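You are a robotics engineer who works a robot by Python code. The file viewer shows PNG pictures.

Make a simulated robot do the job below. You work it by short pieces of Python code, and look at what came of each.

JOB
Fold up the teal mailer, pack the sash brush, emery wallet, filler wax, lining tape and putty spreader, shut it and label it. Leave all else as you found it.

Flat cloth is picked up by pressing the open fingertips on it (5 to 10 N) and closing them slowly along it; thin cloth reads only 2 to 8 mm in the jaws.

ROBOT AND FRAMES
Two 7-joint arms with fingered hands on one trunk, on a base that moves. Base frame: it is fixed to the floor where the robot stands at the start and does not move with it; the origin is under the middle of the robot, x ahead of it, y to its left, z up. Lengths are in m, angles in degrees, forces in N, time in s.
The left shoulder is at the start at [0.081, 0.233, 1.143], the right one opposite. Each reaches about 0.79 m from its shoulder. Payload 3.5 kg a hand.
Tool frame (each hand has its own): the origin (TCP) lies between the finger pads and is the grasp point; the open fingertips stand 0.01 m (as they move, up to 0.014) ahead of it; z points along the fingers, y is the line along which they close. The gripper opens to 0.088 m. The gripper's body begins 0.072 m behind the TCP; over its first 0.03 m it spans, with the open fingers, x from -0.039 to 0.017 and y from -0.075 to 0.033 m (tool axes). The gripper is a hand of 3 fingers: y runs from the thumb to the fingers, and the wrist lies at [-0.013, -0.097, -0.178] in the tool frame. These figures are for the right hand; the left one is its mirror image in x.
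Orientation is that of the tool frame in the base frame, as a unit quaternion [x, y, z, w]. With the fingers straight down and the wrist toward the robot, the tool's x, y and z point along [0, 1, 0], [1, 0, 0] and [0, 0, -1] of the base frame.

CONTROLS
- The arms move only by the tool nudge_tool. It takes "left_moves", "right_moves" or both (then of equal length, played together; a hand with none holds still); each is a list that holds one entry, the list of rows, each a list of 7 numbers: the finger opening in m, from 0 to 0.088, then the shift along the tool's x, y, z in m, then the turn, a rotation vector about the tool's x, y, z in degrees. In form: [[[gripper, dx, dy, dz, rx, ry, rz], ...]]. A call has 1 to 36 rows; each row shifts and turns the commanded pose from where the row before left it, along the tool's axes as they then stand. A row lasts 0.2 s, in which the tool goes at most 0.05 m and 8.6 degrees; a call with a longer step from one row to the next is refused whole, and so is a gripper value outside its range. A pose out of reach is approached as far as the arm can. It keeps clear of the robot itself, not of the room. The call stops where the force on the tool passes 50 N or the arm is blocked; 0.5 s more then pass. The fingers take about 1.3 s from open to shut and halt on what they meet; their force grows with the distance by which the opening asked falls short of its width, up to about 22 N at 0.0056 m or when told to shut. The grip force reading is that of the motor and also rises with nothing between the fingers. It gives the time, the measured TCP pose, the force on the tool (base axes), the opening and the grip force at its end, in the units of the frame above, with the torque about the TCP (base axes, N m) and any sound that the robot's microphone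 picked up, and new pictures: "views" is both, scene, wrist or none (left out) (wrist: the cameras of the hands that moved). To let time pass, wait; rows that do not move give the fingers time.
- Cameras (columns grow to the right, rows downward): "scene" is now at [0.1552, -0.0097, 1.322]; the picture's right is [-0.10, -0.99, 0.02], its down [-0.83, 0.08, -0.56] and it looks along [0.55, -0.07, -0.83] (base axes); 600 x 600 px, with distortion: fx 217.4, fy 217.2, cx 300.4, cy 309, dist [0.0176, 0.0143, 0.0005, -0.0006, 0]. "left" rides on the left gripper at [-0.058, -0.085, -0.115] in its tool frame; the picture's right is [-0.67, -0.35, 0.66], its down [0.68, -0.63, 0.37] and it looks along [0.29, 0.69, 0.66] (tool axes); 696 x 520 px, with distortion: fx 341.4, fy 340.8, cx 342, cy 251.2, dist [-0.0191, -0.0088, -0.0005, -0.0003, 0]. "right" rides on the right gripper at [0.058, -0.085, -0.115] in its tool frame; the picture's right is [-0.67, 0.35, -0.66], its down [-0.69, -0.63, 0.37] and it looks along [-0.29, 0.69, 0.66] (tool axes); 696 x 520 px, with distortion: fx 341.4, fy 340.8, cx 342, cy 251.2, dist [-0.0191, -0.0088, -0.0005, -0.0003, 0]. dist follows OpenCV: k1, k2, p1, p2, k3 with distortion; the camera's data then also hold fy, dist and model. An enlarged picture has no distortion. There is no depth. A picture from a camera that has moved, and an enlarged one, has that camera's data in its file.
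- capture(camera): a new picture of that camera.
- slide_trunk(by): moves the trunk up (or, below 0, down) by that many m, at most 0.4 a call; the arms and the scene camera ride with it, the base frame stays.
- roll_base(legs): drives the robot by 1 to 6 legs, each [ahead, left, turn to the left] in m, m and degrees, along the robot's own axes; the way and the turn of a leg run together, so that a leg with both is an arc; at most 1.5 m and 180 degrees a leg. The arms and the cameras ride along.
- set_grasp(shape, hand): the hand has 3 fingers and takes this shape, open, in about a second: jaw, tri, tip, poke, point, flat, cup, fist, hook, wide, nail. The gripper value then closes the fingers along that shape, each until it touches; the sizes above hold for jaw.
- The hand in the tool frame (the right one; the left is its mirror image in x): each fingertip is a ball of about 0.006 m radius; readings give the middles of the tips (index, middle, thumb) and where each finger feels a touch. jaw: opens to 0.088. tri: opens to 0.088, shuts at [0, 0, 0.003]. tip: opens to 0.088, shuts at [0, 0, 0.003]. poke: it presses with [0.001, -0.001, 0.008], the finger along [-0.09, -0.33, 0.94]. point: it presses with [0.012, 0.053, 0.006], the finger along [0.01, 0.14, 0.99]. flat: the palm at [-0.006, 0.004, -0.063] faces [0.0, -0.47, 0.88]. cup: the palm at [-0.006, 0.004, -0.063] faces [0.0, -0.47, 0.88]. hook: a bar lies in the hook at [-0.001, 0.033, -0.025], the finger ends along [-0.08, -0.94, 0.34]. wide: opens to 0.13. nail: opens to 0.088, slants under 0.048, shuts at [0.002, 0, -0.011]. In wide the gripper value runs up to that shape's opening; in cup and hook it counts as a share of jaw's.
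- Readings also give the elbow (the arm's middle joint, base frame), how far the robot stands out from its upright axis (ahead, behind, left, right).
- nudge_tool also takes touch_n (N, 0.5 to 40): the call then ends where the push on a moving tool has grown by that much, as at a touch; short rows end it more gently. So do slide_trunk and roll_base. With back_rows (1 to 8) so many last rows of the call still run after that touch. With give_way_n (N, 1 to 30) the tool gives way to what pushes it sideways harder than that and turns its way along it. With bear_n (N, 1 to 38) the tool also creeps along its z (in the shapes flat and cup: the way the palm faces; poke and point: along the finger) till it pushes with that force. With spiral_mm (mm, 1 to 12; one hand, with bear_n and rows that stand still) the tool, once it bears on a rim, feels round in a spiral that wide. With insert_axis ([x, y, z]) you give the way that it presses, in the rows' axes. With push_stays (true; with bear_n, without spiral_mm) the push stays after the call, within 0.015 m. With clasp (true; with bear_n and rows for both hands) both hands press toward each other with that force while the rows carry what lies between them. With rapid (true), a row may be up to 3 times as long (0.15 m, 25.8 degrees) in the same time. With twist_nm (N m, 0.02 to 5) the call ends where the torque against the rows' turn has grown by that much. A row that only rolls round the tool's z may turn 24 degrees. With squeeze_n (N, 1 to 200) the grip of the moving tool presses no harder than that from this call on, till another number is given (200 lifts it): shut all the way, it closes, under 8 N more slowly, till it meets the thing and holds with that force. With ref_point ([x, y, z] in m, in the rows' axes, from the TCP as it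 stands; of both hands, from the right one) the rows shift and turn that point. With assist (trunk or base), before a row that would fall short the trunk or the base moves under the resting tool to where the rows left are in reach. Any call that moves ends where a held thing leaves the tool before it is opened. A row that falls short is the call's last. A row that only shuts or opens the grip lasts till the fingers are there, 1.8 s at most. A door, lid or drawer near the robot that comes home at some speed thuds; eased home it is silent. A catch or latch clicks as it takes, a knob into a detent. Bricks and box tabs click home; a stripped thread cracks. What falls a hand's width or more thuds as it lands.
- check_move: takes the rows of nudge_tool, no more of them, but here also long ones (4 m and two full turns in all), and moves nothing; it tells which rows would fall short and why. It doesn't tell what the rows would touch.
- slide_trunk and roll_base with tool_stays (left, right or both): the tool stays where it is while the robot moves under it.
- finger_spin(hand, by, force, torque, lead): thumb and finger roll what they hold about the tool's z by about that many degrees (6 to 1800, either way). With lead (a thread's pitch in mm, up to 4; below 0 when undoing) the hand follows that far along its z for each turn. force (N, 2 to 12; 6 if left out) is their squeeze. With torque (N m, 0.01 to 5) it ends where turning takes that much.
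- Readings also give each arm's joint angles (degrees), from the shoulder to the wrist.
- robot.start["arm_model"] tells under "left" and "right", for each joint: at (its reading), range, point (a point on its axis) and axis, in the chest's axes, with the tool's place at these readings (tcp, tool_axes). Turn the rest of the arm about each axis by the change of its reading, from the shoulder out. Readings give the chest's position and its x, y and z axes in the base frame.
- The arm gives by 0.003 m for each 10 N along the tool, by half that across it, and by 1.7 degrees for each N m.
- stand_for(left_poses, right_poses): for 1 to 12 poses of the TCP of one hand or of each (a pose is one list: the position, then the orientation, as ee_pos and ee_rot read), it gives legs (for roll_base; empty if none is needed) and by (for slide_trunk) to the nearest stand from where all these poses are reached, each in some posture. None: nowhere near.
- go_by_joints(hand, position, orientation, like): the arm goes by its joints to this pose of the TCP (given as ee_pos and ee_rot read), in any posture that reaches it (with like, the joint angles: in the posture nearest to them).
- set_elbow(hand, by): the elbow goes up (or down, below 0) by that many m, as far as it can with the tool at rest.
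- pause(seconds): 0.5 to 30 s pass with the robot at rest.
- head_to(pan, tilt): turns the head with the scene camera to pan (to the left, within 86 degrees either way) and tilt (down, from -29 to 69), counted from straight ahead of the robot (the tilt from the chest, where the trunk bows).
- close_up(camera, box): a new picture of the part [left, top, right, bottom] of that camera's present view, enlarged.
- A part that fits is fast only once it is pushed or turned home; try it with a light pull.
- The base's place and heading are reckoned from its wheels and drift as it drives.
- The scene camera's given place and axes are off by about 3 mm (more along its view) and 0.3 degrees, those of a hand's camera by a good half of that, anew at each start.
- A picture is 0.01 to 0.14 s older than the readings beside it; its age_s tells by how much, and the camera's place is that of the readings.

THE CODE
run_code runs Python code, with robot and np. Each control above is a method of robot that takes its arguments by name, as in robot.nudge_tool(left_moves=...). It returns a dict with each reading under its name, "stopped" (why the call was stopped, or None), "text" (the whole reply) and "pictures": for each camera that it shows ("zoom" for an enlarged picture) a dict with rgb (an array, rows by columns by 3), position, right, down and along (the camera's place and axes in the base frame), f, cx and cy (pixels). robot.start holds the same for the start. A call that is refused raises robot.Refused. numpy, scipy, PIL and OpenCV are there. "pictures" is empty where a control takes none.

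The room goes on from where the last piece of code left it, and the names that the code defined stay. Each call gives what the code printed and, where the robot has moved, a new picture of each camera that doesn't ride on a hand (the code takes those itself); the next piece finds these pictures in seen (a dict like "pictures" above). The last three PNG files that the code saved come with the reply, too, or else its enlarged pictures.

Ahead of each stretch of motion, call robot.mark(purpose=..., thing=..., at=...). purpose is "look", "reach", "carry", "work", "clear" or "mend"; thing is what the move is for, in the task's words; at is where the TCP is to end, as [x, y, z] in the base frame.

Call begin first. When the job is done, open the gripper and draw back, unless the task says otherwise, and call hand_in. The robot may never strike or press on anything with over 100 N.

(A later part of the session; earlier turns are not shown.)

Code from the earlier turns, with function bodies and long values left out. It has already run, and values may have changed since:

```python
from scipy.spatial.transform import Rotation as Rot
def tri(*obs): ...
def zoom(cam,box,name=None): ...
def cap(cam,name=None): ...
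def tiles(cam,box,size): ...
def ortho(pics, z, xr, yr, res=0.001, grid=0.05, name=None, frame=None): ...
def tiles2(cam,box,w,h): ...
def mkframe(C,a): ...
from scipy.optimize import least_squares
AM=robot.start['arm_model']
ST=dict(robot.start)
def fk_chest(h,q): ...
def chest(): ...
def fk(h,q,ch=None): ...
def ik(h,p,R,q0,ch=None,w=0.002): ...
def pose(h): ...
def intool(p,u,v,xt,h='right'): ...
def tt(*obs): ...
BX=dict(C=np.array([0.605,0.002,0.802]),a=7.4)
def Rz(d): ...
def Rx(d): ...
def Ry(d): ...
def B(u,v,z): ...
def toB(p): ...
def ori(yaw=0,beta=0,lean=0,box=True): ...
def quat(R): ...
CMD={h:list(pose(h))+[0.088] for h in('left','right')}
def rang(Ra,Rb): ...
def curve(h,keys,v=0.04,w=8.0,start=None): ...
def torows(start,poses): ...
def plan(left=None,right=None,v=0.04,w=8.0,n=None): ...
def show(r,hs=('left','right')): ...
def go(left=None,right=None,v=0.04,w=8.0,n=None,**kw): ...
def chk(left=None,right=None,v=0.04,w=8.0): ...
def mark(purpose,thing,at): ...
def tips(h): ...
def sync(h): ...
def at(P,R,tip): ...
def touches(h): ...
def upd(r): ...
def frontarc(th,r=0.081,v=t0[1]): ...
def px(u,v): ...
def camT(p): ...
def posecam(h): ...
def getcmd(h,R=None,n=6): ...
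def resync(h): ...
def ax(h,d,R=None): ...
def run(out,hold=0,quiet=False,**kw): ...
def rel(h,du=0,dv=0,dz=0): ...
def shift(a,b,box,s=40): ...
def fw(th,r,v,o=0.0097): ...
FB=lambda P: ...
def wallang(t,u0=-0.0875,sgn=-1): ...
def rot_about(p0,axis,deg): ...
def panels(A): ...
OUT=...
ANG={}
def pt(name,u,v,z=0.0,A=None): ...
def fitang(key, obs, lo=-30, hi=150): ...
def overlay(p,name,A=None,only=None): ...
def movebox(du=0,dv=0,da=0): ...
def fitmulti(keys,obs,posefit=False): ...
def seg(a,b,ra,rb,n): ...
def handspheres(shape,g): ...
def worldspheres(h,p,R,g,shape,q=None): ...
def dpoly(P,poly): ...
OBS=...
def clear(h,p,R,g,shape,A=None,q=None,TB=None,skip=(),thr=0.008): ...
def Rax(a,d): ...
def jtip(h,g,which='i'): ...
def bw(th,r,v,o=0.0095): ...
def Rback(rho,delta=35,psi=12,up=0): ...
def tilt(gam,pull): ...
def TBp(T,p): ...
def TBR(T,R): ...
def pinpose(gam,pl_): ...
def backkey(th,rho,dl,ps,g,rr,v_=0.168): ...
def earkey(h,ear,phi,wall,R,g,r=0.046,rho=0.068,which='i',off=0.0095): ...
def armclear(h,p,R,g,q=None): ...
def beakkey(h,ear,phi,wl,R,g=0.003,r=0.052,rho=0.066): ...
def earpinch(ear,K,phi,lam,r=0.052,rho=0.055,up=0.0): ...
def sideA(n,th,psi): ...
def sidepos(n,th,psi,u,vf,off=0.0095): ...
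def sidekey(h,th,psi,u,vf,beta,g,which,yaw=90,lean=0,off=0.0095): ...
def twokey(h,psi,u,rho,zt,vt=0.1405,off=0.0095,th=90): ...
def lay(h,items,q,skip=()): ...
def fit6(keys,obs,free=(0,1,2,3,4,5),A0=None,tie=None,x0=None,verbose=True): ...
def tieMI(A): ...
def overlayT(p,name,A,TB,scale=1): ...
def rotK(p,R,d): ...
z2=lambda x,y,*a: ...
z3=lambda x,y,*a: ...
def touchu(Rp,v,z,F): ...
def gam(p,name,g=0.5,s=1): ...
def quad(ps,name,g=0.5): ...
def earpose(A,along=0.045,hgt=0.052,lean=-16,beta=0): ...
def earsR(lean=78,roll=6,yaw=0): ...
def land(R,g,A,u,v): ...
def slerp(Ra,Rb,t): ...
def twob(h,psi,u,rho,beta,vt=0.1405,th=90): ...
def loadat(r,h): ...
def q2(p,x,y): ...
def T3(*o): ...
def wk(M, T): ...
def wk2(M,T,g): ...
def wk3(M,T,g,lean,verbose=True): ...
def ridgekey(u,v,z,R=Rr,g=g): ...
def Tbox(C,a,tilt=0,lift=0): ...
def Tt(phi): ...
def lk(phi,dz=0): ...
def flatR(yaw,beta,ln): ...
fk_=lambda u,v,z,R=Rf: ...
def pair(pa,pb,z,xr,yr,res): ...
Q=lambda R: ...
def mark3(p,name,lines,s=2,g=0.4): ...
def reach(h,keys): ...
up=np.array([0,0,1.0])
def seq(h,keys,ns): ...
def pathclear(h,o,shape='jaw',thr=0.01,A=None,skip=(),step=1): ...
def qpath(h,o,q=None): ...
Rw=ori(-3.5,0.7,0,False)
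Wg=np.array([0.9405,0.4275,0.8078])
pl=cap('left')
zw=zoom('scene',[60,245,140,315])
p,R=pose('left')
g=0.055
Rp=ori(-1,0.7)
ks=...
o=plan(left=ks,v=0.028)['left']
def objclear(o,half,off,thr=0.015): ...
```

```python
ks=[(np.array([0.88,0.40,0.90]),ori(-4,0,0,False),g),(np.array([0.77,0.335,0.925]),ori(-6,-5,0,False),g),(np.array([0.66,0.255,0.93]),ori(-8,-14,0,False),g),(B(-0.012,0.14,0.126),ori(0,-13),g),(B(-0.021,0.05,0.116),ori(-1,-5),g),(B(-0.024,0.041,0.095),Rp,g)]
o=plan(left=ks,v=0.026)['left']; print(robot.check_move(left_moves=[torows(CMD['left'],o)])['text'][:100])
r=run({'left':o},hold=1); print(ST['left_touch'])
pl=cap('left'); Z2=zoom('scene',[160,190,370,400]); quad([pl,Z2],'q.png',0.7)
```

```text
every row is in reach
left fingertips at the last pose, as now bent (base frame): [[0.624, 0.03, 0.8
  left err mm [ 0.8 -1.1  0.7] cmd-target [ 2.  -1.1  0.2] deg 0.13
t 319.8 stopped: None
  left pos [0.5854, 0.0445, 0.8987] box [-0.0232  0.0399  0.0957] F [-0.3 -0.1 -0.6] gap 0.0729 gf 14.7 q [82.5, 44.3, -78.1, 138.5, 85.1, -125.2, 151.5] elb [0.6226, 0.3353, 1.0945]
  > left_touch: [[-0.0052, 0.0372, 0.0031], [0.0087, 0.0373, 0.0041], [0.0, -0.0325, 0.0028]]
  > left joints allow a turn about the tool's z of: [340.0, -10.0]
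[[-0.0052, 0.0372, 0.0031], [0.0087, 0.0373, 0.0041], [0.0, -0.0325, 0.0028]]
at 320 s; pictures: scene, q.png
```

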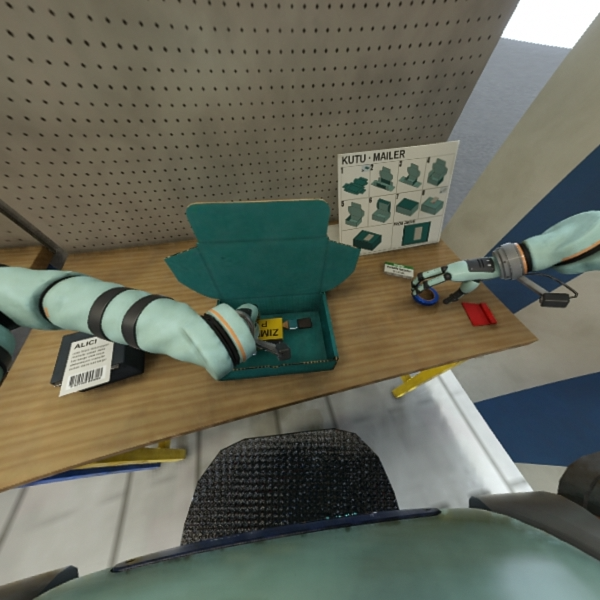

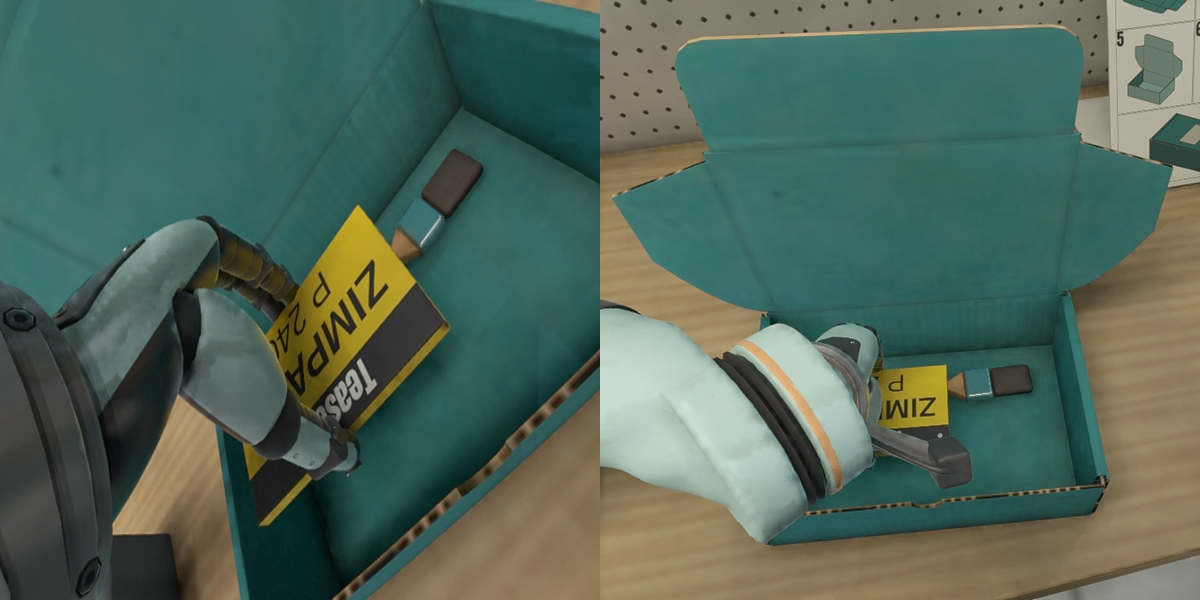

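```python
resync('left'); Pp=B(-0.026,0.041,0.0108); print(clear('left',Pp,Rp,0.082,'jaw',thr=0.012))
o=plan(left=[(B(-0.026,0.041,0.05),Rp,g),(Pp+up*0.008,Rp,g)],n=6)['left']+[(Pp+up*0.003,Rp,g),(Pp,Rp,g)]
r=run({'left':o},hold=1); print(touches('left'))
pl=cap('left'); gam(pl,'pl.png',0.6,2)
```

```text
[(1.8, 'mtip', 'base'), (2.5, 'ttip', 'base'), (2.8, 'itip', 'base'), (4.8, 'mtip', 'table'), (5.5, 'ttip', 'table'), (5.8, 'itip', 'table'), (6.9, 'ttip', 'F'), (9.4, 'tmid', 'F')]
  left err mm [-0.9 -0.9  0.2] cmd-target [-0.2 -0.1 -0.1] deg 0.13
t 321.8 stopped: None
  left pos [0.5818, 0.0455, 0.814] box [-0.0269  0.0401  0.011 ] F [-0.2  0.1 -1.1] gap 0.0729 gf 14.0 q [70.0, 40.9, -84.4, 132.3, 64.8, -119.4, 145.4] elb [0.607, 0.3424, 1.024]
  > left_touch: [[-0.0046, 0.037, 0.0034], [0.0094, 0.0369, 0.0042], [0.0002, -0.0323, 0.0012]]
  > left joints allow a turn about the tool's z of: [80.0, -10.0]
[array([0.01  , 0.0349, 0.008 ]), array([0.0102, 0.0489, 0.0072]), array([-0.0592,  0.0408,  0.0094])]
at 322 s; pictures: scene, pl.png
```

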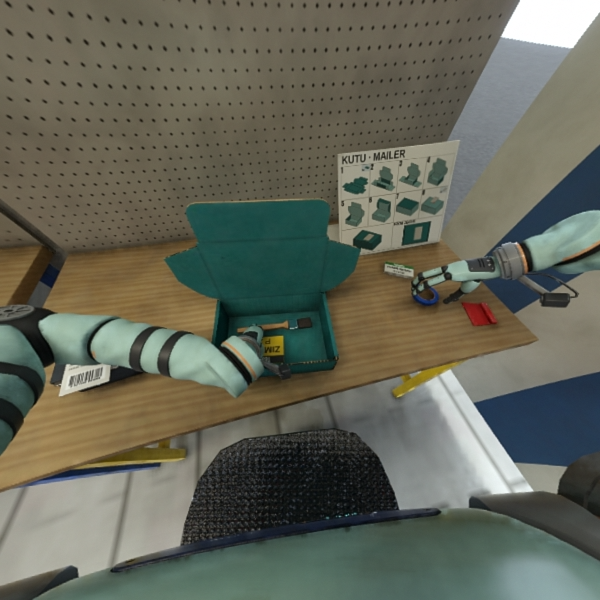

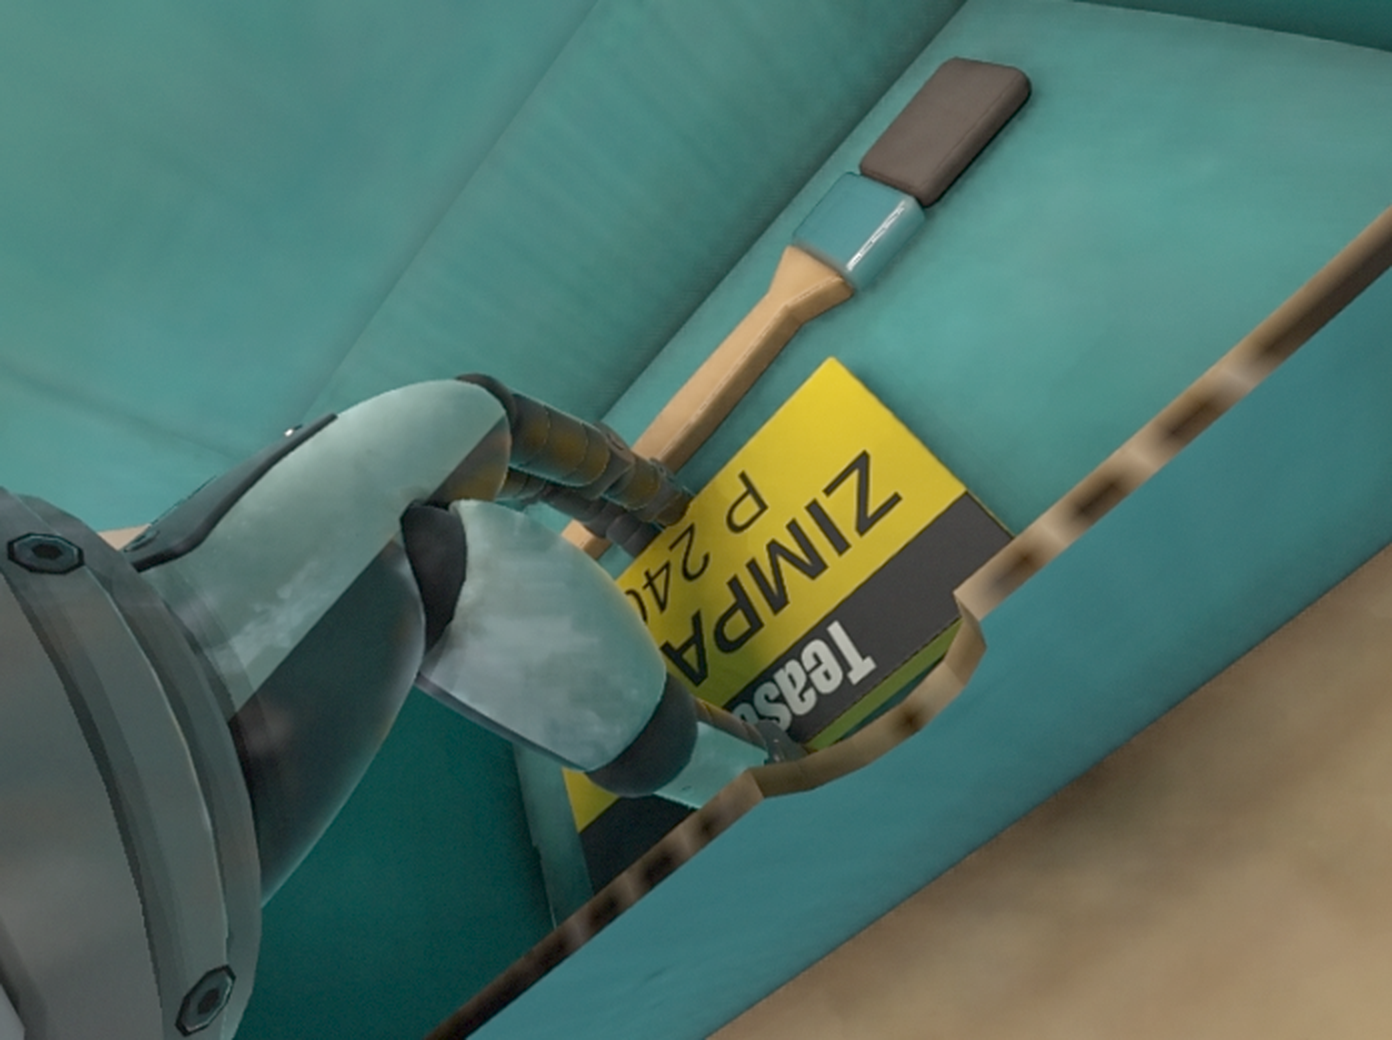

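```python
p0=CMD['left'][0]
ks=[(B(-0.025,0.041,0.05),Rp,0.082),(B(-0.02,0.045,0.11),ori(-5,-3),0.08),(B(-0.005,0.12,0.15),ori(-35,-6),0.06),(B(0.02,0.21,0.2),ori(-70,-3),0.045),(B(0.06,0.27,0.24),ori(-95,0),0.04)]
o=[(p0,Rp,0.082)]*2+[(p0+up*0.003,Rp,0.082)]; c0=CMD['left']; CMD['left']=list(o[-1]); o+=plan(left=ks,v=0.035)['left']; CMD['left']=c0
pathclear('left',o,thr=0.012,skip=('base','table'))
print(len(o),robot.check_move(left_moves=[torows(CMD['left'],o)])['text'][:250]); print(qpath('left',o)[0][::3].round())
```

```text
left 0 [0.583 0.046 0.814] [(6.9, 'ttip', 'F'), (9.4, 'tmid', 'F')] 0.0
left 1 [0.583 0.046 0.814] [(6.9, 'ttip', 'F'), (9.4, 'tmid', 'F')] 0.0
left 2 [0.583 0.046 0.817] [(7.1, 'ttip', 'F'), (9.6, 'tmid', 'F')] 0.0
left 3 [0.584 0.046 0.85 ] [(9.9, 'ttip', 'F')] 0.0
left q end [  64.   77.  -32.   93.  159. -111.  -24.]
18 every row is in reach
left fingertips at the last pose, as now bent (base frame): [[0.7, 0.214, 1.039], [0.713, 0.209, 1.039], [0.727, 0.286, 1.039]]
[[  70.   41.  -84.  131.   64. -118.  144.]
 [  74.   42.  -82.  135.   73. -122.  147.]
 [  79.   53.  -67.  138.   87. -111.  123.]
 [  68.   71.  -51.  137.   94.  -87.   73.]
 [  58.   82.  -36.  128.  115.  -76.   23.]
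 [  56.   82.  -29.  110.  143.  -91.  -12.]]
at 322 s; pictures: scene
```

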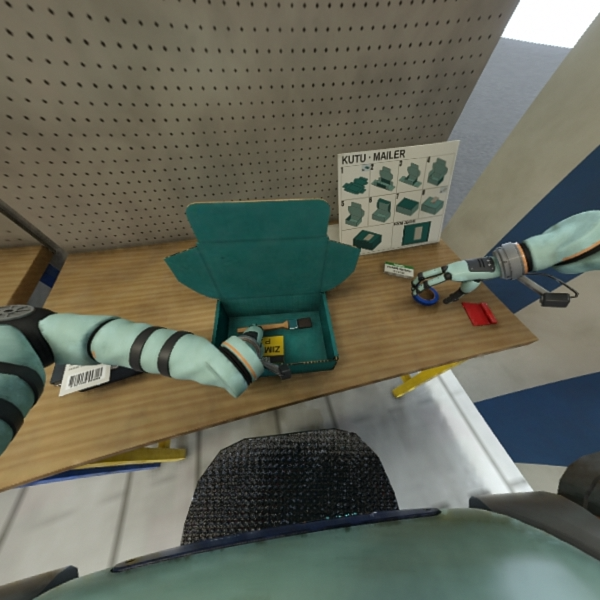

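```python
def wingkey(h,thw,al,g=0.036,dF=0.018,s=0.115,dr=0.0,be=0.0,play=0.0,K=None):
    # skewed grip from above on a lid wing: fingers inside near the hinge, thumb outside near the tip
    n='WL' if h=='left' else 'WR'; sg=1 if h=='left' else -1
    A=dict(ANG); A[n]=thw; A['lid']=al+(90-A['K'])
    T=panels(A)[n]; o=(T@[0.168+s-dr,sg*0.122,0,1])[:3]; ed=T[:3,:3]@[0,sg,0]; en=T[:3,:3]@[0,0,1]; es=T[:3,:3]@[1,0,0]
    M=jtip(h,g,'m'); Th=jtip(h,g,'t'); v=(M-Th)[:2]; Ls=np.linalg.norm(v); dn=0.0055+0.003+0.0058+play
    dd=np.sqrt(Ls**2-dn**2); Mp=o+ed*dF+en*(0.0055+play/2); Tp=Mp+ed*dd-en*dn
    e1=(Mp-Tp)/Ls; ez=-es; e2=np.cross(ez,e1); t1=np.r_[v/Ls,0]; t2=np.cross([0,0,1],t1)
    Rb=np.c_[e1,e2,ez]@np.c_[t1,t2,[0,0,1]].T; R=Rz(BX['a'])@Rb
    if be: R=Rax(Rz(BX['a'])@ed,be)@R
    return (at(B(*Mp),R,M),R,g),A,dF+dd
for thw,al in((2,0),(50,0),(98,0),(98,38)):
    k,A,dT=wingkey('left',thw,al); Rb=Rz(BX['a']).T@k[1]
    print(thw,al,toB(k[0]).round(3),'yaw',round(np.degrees(np.arctan2(Rb[1,1],Rb[0,1])),1),round(dT,3),clear('left',*k,'jaw',A=A,thr=0.005))
```

```text
2 0 [0.085 0.167 0.198] yaw -114.9 0.066 [(-1.5, 'mprox', 'WL'), (-1.1, 'mmid', 'WL'), (-1.0, 'mtip', 'WL'), (-0.9, 'ttip', 'WL'), (-0.1, 'tmid', 'WL'), (3.9, 'mmid', 'lid'), (4.2, 'mprox', 'lid')]
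50 0 [0.053 0.148 0.198] yaw -66.9 0.066 [(-1.5, 'mprox', 'WL'), (-1.1, 'mmid', 'WL'), (-1.0, 'mtip', 'WL'), (-0.9, 'ttip', 'WL'), (-0.1, 'tmid', 'WL'), (3.4, 'mmid', 'lid'), (3.6, 'mprox', 'lid')]
98 0 [0.046 0.112 0.198] yaw -18.9 0.066 [(-1.9, 'mmid', 'lid'), (-1.5, 'mprox', 'WL'), (-1.1, 'mmid', 'WL'), (-1.0, 'mtip', 'WL'), (-0.9, 'ttip', 'WL'), (-0.5, 'mprox', 'lid'), (-0.1, 'tmid', 'WL'), (1.7, 'mprox', 'tuck')]
98 38 [-0.018  0.112  0.146] yaw -23.5 0.066 [(-1.9, 'mmid', 'lid'), (-1.5, 'mprox', 'WL'), (-1.1, 'mmid', 'WL'), (-1.0, 'mtip', 'WL'), (-0.9, 'ttip', 'WL'), (-0.5, 'mprox', 'lid'), (-0.1, 'tmid', 'WL'), (1.7, 'mprox', 'tuck')]
at 322 s; pictures: none, as the robot has not moved
```

```python
def ikc(h,p,R,q0,ch,wm=0.02):
    rg=np.array(AM[h]['range']); mid=rg.mean(1); half=(rg[:,1]-rg[:,0])/2
    q0=np.clip(q0,rg[:,0]+1,rg[:,1]-1)
    def f(q):
        pp,RR,_=fk(h,q,ch)
        return np.r_[(pp-p)*30,Rot.from_matrix(R.T@RR).as_rotvec()*6,wm*((q-mid)/half)**4,0.003*np.radians(q-q0)]
    s=least_squares(f,q0,bounds=(rg[:,0],rg[:,1]),x_scale=50)
    return s.x,np.linalg.norm(s.fun[:3])/30
c_,A_c=chest(); fw=Rz(-12.6)@[1,0,0]
for back,dz in((0,0),(0.07,0),(0.04,0.1),(0.07,0.1)):
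    ch=(c_-fw*back+up*dz,A_c); print('back',back,'dz',dz)
    for h in('left','right'):
        q=np.array([80,70,-60,90,130,-100,-20.])
        for thw,al,s_ in((2,0,0.17),(2,0,0.115),(50,0,0.115),(98,0,0.115),(98,38,0.115),(88,36,0.175)):
            k,A,dT=wingkey(h,thw,al,s=s_); q,e=ikc(h,k[0],k[1],q,ch); print('  ',h,thw,al,q.round(),round(e,4))
```

```text
back 0 dz 0
   left 2 0 [  80.   59.  -43.   84.  163. -121.  -24.] 0.0
   left 2 0 [  72.   57.  -41.   86.  155. -118.  -28.] 0.0
   left 50 0 [ 60.  68. -32. 116. 120. -86.  15.] 0.0
   left 98 0 [ 76.  67. -51. 131.  93. -98.  92.] 0.0
   left 98 38 [-14. -23. -21. 144.   7. -59. -19.] 0.0423
   left 88 36 [  31.  -23.  -12.  144.   28. -138.   18.] 0.0787
   right 2 0 [  81.   54.  -42.   85.  158. -119.  -20.] 0.0
   right 2 0 [  74.   52.  -40.   87.  151. -116.  -24.] 0.0
   right 50 0 [ 66.  63. -38. 116. 115. -85.  21.] 0.0
   right 98 0 [ 87.  61. -61. 129.  92. -96.  99.] 0.0
   right 98 38 [-14. -23. -32. 144.  -6. -63.  -9.] 0.0244
   right 88 36 [  13.  -23.  -37.  144.   -5. -111.   11.] 0.0611
back 0.07 dz 0
   left 2 0 [  88.   47.  -44.   58.  163. -135.  -27.] 0.0
   left 2 0 [  80.   45.  -40.   61.  155. -130.  -32.] 0.0
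   left 50 0 [ 64.  56. -31.  98. 119. -95.   9.] 0.0
   left 98 0 [ 79.  62. -54. 116.  91. -91.  79.] 0.0
   left 98 38 [ 17.  20. -21. 143.  18. -86.  39.] 0.0
   left 88 36 [  27.   -8.   -0.  144.   45. -118.   13.] 0.0352
   right 2 0 [  88.   42.  -41.   58.  158. -132.  -24.] 0.0
   right 2 0 [  81.   41.  -38.   61.  150. -128.  -29.] 0.0
   right 50 0 [ 68.  52. -34.  98. 115. -93.  14.] 0.0
   right 98 0 [ 85.  57. -59. 114.  89. -92.  85.] 0.0
   right 98 38 [ 23.  19. -31. 140.  13. -91.  48.] 0.0
   right 88 36 [  21.  -23.  -11.  144.   22. -108.    0.] 0.0237
back 0.04 dz 0.1
   left 2 0 [  71.   49.  -40.   73.  149. -121.  -35.] 0.0
   left 2 0 [  65.   45.  -37.   72.  141. -119.  -39.] 0.0
   left 50 0 [ 49.  54. -30. 105. 106. -85.   4.] 0.0
   left 98 0 [ 57.  54. -45. 121.  73. -94.  79.] 0.0
   left 98 38 [  4.  29. -33. 136.  -7. -61.  48.] 0.0
   left 88 36 [-12. -23.  -7. 144.  35. -73. -34.] 0.019
   right 2 0 [  72.   44.  -39.   74.  145. -119.  -31.] 0.0
   right 2 0 [  66.   40.  -37.   73.  138. -117.  -36.] 0.0
   right 50 0 [ 53.  50. -35. 106. 102. -84.   9.] 0.0
   right 98 0 [ 64.  50. -53. 119.  72. -96.  87.] 0.0
   right 98 38 [ 15.  32. -46. 134. -11. -74.  65.] 0.0
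   right 88 36 [-15. -23. -20. 144.  20. -70. -28.] 0.007
back 0.07 dz 0.1
   left 2 0 [  75.   43.  -38.   61.  148. -127.  -37.] 0.0
   left 2 0 [  69.   40.  -35.   60.  140. -124.  -42.] 0.0
   left 50 0 [ 52.  50. -29.  97. 107. -89.   1.] 0.0
   left 98 0 [ 58.  52. -45. 114.  73. -92.  74.] 0.0
   left 98 38 [ 12.  35. -36. 132.  -5. -64.  58.] 0.0
   left 88 36 [  4.  17. -18. 144.  23. -74.  17.] 0.0
   right 2 0 [  76.   39.  -37.   62.  144. -124.  -34.] 0.0
   right 2 0 [  70.   35.  -34.   60.  136. -122.  -39.] 0.0
   right 50 0 [ 55.  46. -32.  98. 102. -88.   5.] 0.0
   right 98 0 [ 64.  47. -51. 112.  72. -94.  80.] 0.0
   right 98 38 [ 23.  36. -48. 129.  -7. -76.  71.] 0.0
   right 88 36 [  8.  16. -27. 142.  14. -77.  24.] 0.0
at 322 s; pictures: none, as the robot has not moved
```

```python
ks=[(B(-0.025,0.041,0.05),Rp,0.082),(B(-0.02,0.045,0.11),ori(-5,-3),0.08),(B(-0.005,0.12,0.15),ori(-35,-6),0.06),(B(0.025,0.21,0.18),ori(-68,-3),0.045),(B(0.06,0.275,0.2),ori(-88,0),0.04)]
o=[(p0,Rp,0.082)]*2+[(p0+up*0.003,Rp,0.082)]; c0=CMD['left']; CMD['left']=list(o[-1]); o+=plan(left=ks[:2],n=5)['left']; CMD['left']=list(o[-1]); o+=plan(left=ks[2:],v=0.035)['left']; CMD['left']=c0
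pathclear('left',o[4:],thr=0.012,skip=('base','table'))
mark('clear','emery wallet',ks[-1][0])
r=run({'left':o},squeeze_n=200)
Xc=np.array([0.7165,-0.4375,0.8]); Rx_=ori(-34.5,0,0,False); pW=Xc+[-0.005,0.003,0.065]
qn=np.array(ST['right_joint angles']); qW,e1,e2=ik('right',pW,Rx_,np.array([55,80,-62,100,75,-70,95.])); print(qW.round(),e1)
for s in np.linspace(0,1,9):
    q=qn+(qW-qn)*s; p,R,_=fk('right',q); print('  ',p.round(3),R[:,2].round(2),clear('right',p,R,0.066,'jaw',q=q,thr=0.04)[:2])
Z2=zoom('scene',[160,190,370,400]); gam(Z2,'z2.png',0.6,2)
```

```text
left 0 [0.584 0.046 0.855] [(10.5, 'ttip', 'F')] 0.0
left q end [  56.   79.  -30.   97.  150. -100.  -26.]
  left err mm [ 0.3 -0.1  0.6] cmd-target [-1.5  0.  -0.7] deg 0.41
t 327.3 stopped: None
  left pos [0.7187, 0.2553, 1.0036] box [0.0603 0.2749 0.2006] F [-0.5  0.3 -0.1] gap 0.0398 gf 0.0 q [57.1, 81.4, -33.5, 98.3, 151.0, -96.8, -28.1] elb [0.5193, 0.5172, 1.1291]
  > left joints allow a turn about the tool's z of: [20.0, -140.0]
[ 64.  71. -61.  88.  71. -70.  84.] 9.548734155313992e-08
   [ 0.532 -0.346  0.942] [ 0.12  0.21 -0.97] []
   [ 0.601 -0.354  0.958] [ 0.29  0.16 -0.94] []
   [ 0.662 -0.364  0.973] [ 0.42  0.1  -0.9 ] []
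   [ 0.71  -0.379  0.982] [ 0.5   0.02 -0.87] []
   [ 0.744 -0.398  0.982] [ 0.51 -0.06 -0.86] []
   [ 0.761 -0.417  0.968] [ 0.46 -0.11 -0.88] []
   [ 0.76  -0.432  0.941] [ 0.35 -0.13 -0.93] []
   [ 0.743 -0.439  0.905] [ 0.19 -0.09 -0.98] [(38.8, 'itip', 'cardb1')]
   [ 0.711 -0.434  0.865] [ 0.  0. -1.] []
at 327 s; pictures: scene, z2.png
```

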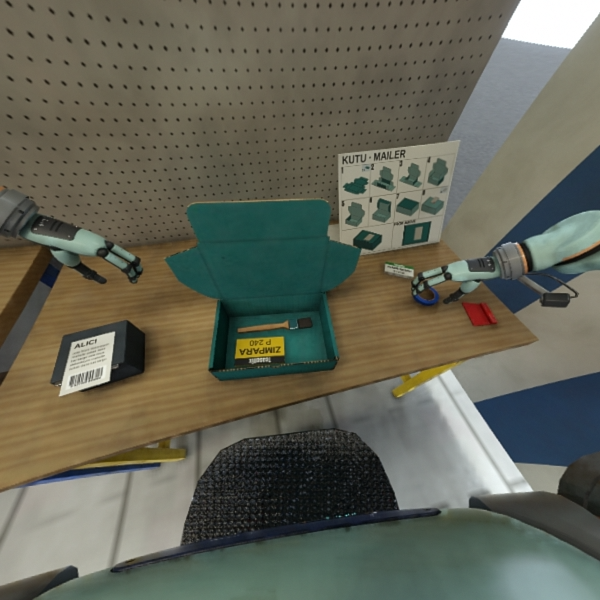

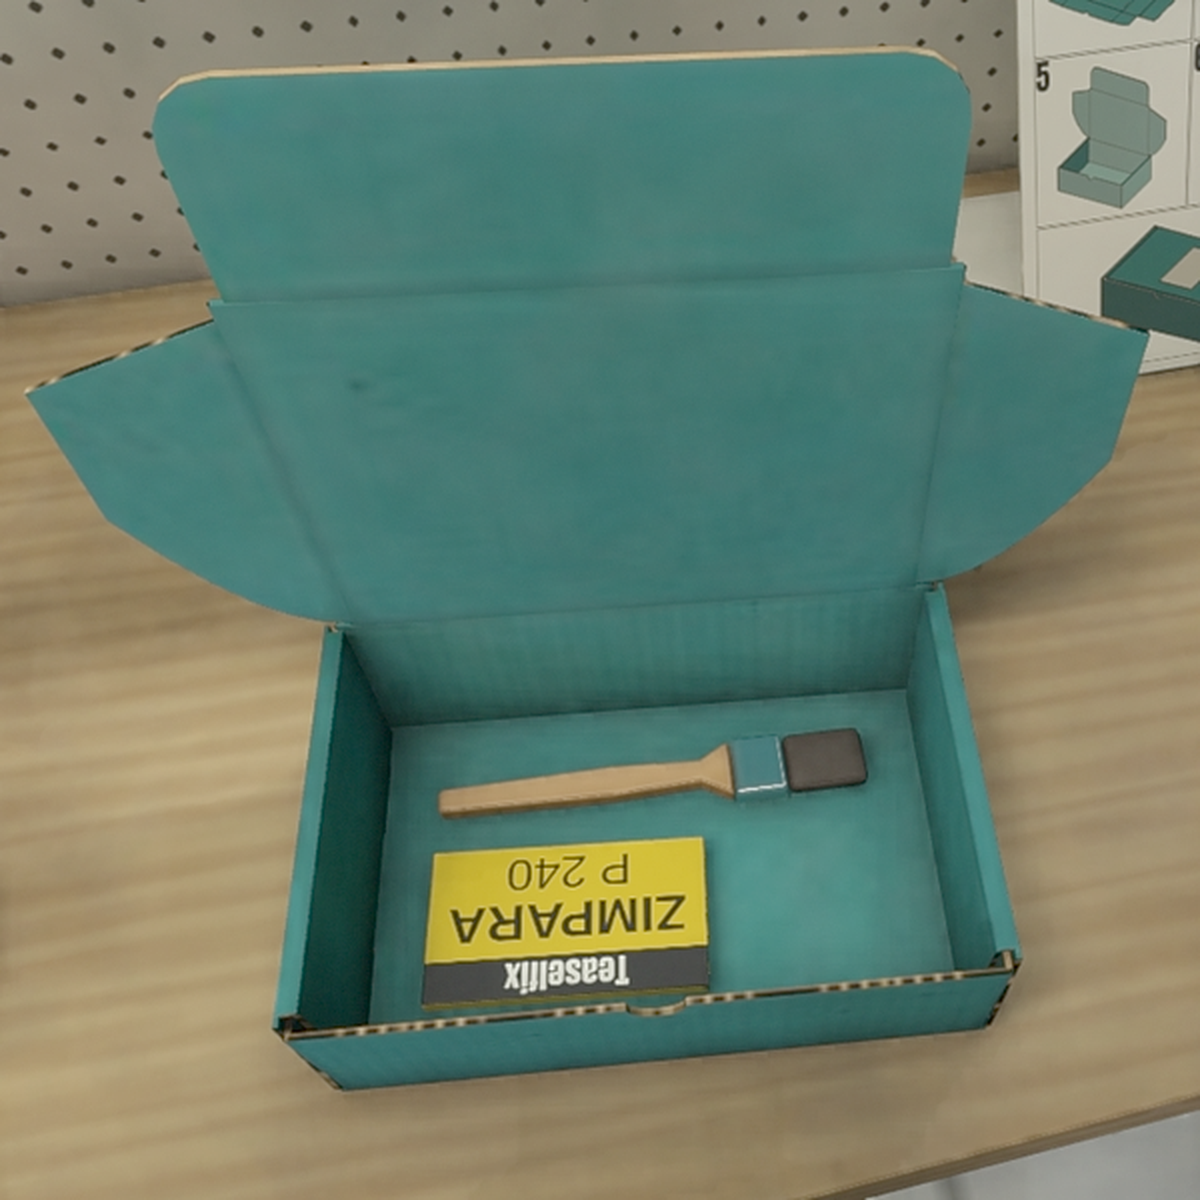

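```python
pW=Xc+[-0.008,0.005,0.075]
mark('reach','filler wax',Xc+[0,0,0.011])
r=upd(robot.go_by_joints(hand='right',position=pW.tolist(),orientation=Q(Rx_),like=qW.tolist())); show(r,('right',))
CMD['right'][0],CMD['right'][1]=pW,Rx_; resync('right'); print(CMD['right'][0]-pW)
pr=cap('right'); zt=zoom('scene',[375,245,455,325]); gam(pr,'pr.png',0.8,2)
pair([zt],[pr],0.815,(0.55,0.78),(-0.52,-0.36),0.0003).save('1b.png')
```

```text
t 330.0 stopped: None
  right pos [0.7091, -0.4322, 0.874] box [ 0.2025 -0.3978  0.071 ] F [ 0.4 -0.3 -0.3] gap 0.0666 gf 0.2 q [65.4, 72.8, -62.4, 91.2, 71.4, -71.3, 86.0] elb [0.3416, -0.4563, 1.1058]
[-0.0001  0.0002  0.0003]
at 330 s; pictures: scene, a_.png, b_.png, 1b.png
```

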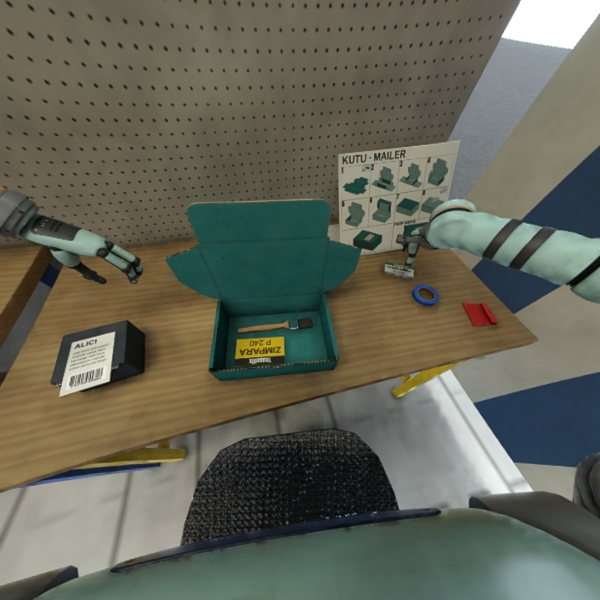

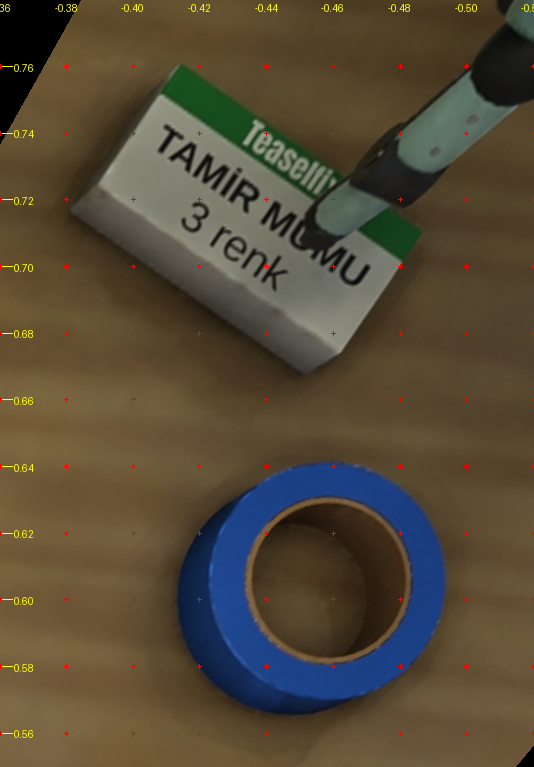

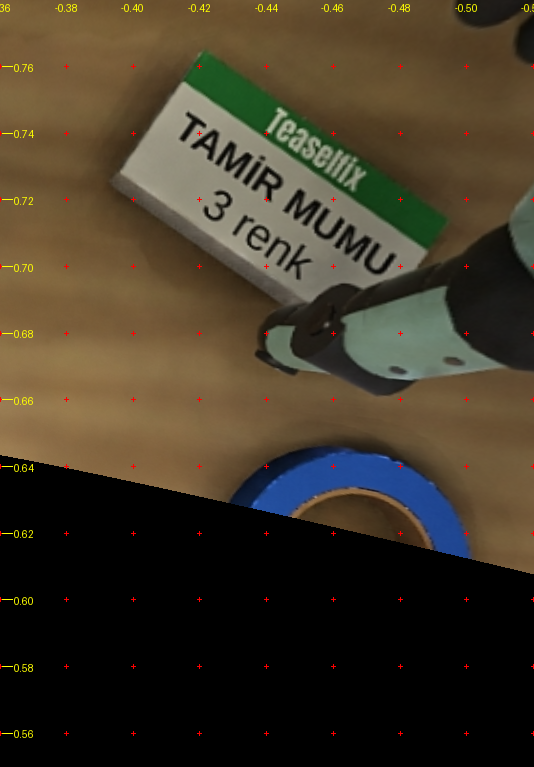

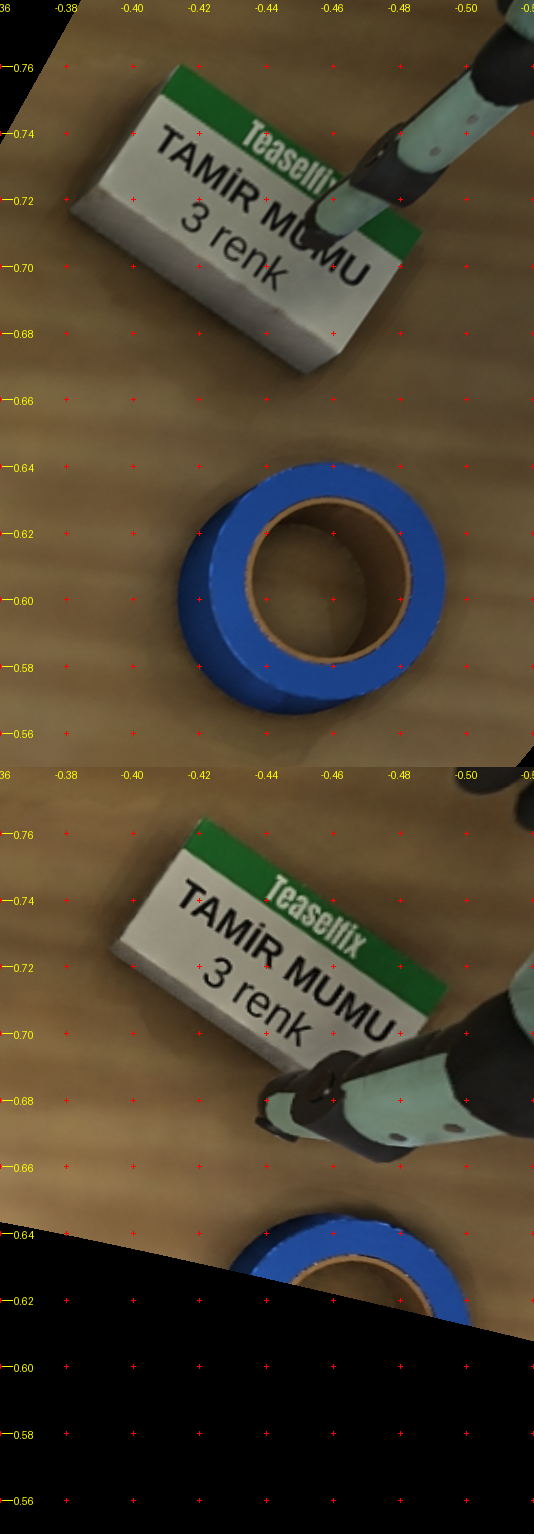

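```python
Xg=np.array([0.7215,-0.443,0.8102])
r=go(right=[(Xg+[-0.001,0.001,0.03],Rx_,0.068),(Xg+up*0.012,Rx_,0.068)],n=4,quiet=True)
r=go(right=[(Xg,Rx_,0.068)],n=3,touch_n=4); print(tips('right').round(4),ST['right_touch'])
if pose('right')[0][2]<0.8135:
    Xg[2]=max(CMD['right'][0][2]-0.001,0.8098)
    r=run({'right':[(Xg,Rx_,0.056),(Xg,Rx_,0.03)]},hold=3,squeeze_n=14); print(ST['right_fingertips'],ST['right_touch'])
    if 0.036<ST['right_finger_gap']<0.054 and all(t is not None for t in ST['right_touch']):
        mark('carry','filler wax',B(-0.024,0.04,0.018))
        r=go(right=[(Xg+[0,0,0.01],Rx_,0.03),(Xg+[-0.008,0.005,0.04],Rx_,0.03)],n=4); print(ST['right_touch'])
pr=cap('right'); zt=zoom('scene',[365,235,435,305]); quad([pr,zt],'q.png',0.8)
```

```text
right err mm [ 0.3 -0.7  0.1] cmd-target [-0.2  0.1 -0.4] deg 0.39
t 332.9 stopped: None
  right pos [0.7216, -0.4437, 0.8103] box [ 0.2173 -0.4062  0.0073] F [-1.4 -0.2  0. ] gap 0.0688 gf 0.0 q [61.3, 65.8, -63.4, 80.7, 64.9, -63.1, 81.7] elb [0.358, -0.4438, 1.07]
  > right joints allow a turn about the tool's z of: [90.0, -80.0]
[[ 0.7582 -0.4622  0.8061]
 [ 0.7488 -0.4733  0.8069]
 [ 0.6873 -0.4211  0.8079]] None
  right err mm [ 0.4 -0.5  0.2] cmd-target [-0.3 -0.  -0.6] deg 0.23
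t 335.1 stopped: None
  right pos [0.7218, -0.4436, 0.81] box [ 0.2174 -0.4061  0.007 ] F [0.4 0.2 0.9] gap 0.0404 gf 14.0 q [61.3, 65.8, -63.4, 80.6, 64.8, -63.1, 81.8] elb [0.358, -0.4438, 1.07]
  > left_mean force: [-0.14, -0.05, 0.48]
  > right_mean force: [0.46, -0.39, 1.25]
  > right_touch: [[0.0058, 0.0247, 0.0029], [-0.009, 0.0254, 0.0049], [-0.0006, -0.0201, 0.0018]]
  > right joints allow a turn about the tool's z of: [90.0, -80.0]
[[0.0054, 0.0282, 0.0028], [-0.0085, 0.0295, 0.0026], [-0.0007, -0.0235, 0.002]] [[0.0058, 0.0247, 0.0029], [-0.009, 0.0254, 0.0049], [-0.0006, -0.0201, 0.0018]]
  right err mm [-1.1 -0.1  0.5] cmd-target [-0.4 -0.  -0.4] deg 0.23
t 336.2 stopped: None
  right pos [0.7124, -0.4379, 0.8503] box [ 0.207  -0.4026  0.0473] F [-0.2 -1.  -0.5] gap 0.0401 gf 14.0 q [63.2, 70.2, -61.9, 87.1, 69.3, -68.7, 83.7] elb [0.3495, -0.4506, 1.0925]
  > right_touch: [[0.0062, 0.0247, 0.0033], [-0.0082, 0.0254, 0.0029], [0.0006, -0.0202, 0.0026]]
  > right joints allow a turn about the tool's z of: [100.0, -100.0]
[[0.0062, 0.0247, 0.0033], [-0.0082, 0.0254, 0.0029], [0.0006, -0.0202, 0.0026]]
at 336 s; pictures: scene, q.png
```

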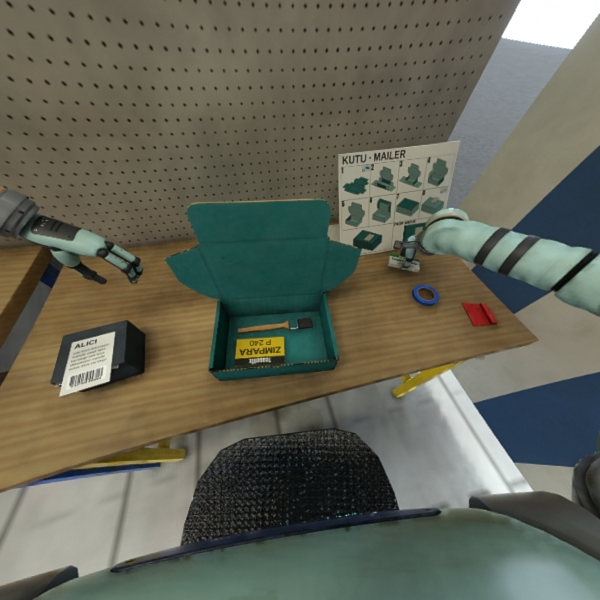

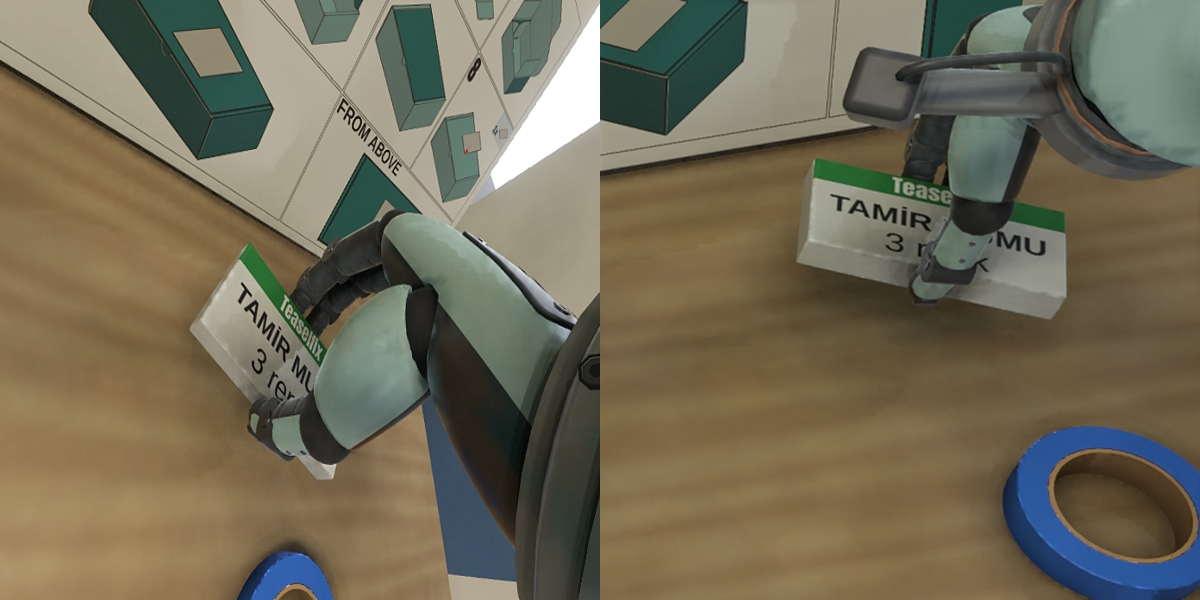

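```python
zc1=zoom('right',[330,0,630,260]); zc2=zoom('scene',[335,140,465,260])
gam(zc2,'card.png',0.8,2)
g=0.03; Rp=ori(0,0); Pp=B(-0.024,0.041,0.007+0.0103)
ks=[(np.array([0.66,-0.37,0.905]),ori(-28,-4,0,False),g),(B(0.0,-0.2,0.122),ori(-6,-10),g),(B(-0.018,-0.06,0.12),ori(0,-6),g),(B(-0.023,0.03,0.105),ori(0,-1),g),(B(-0.024,0.041,0.075),Rp,g)]
o=plan(right=ks,v=0.03)['right']; pathclear('right',[(p,R,0.042) for p,R,_ in o],thr=0.02); objclear(o,[0.045,0.023,0.006],[0,0.002,0.005])
print(len(o),robot.check_move(right_moves=[torows(CMD['right'],o+[(Pp,Rp,g)])])['text'][:100],armclear('right',*o[-2],qpath('right',o)[0][-2]))
r=run({'right':o},hold=1); print(ST['right_touch'])
pr=cap('right'); Z2=zoom('scene',[160,190,370,400]); quad([pr,Z2],'q.png',0.7)
```

```text
right q end [  93.   21.  -85.  117.   88. -121.  158.]
20 every row is in reach
right fingertips at the last pose, as now bent (base frame): [[0.614, 0.044, 0 (0.201, 'cam', 'imid')
  right err mm [ 1.2 -2.   1.2] cmd-target [ 0.2 -0.2 -0.4] deg 0.29
t 341.6 stopped: None
  right pos [0.5856, 0.0435, 0.8792] box [-0.0228  0.039   0.0762] F [ 0.6 -0.1 -0.8] gap 0.0398 gf 14.0 q [94.3, 21.0, -85.8, 117.6, 88.4, -120.4, 158.1] elb [0.523, -0.2281, 1.113]
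  > right_touch: [[0.0061, 0.0257, 0.0028], [-0.0094, 0.0249, 0.0033], [-0.0001, -0.0201, 0.0024]]
  > right joints allow a turn about the tool's z of: [10.0, -200.0]
[[0.0061, 0.0257, 0.0028], [-0.0094, 0.0249, 0.0033], [-0.0001, -0.0201, 0.0024]]
at 342 s; pictures: scene, card.png, q.png
```

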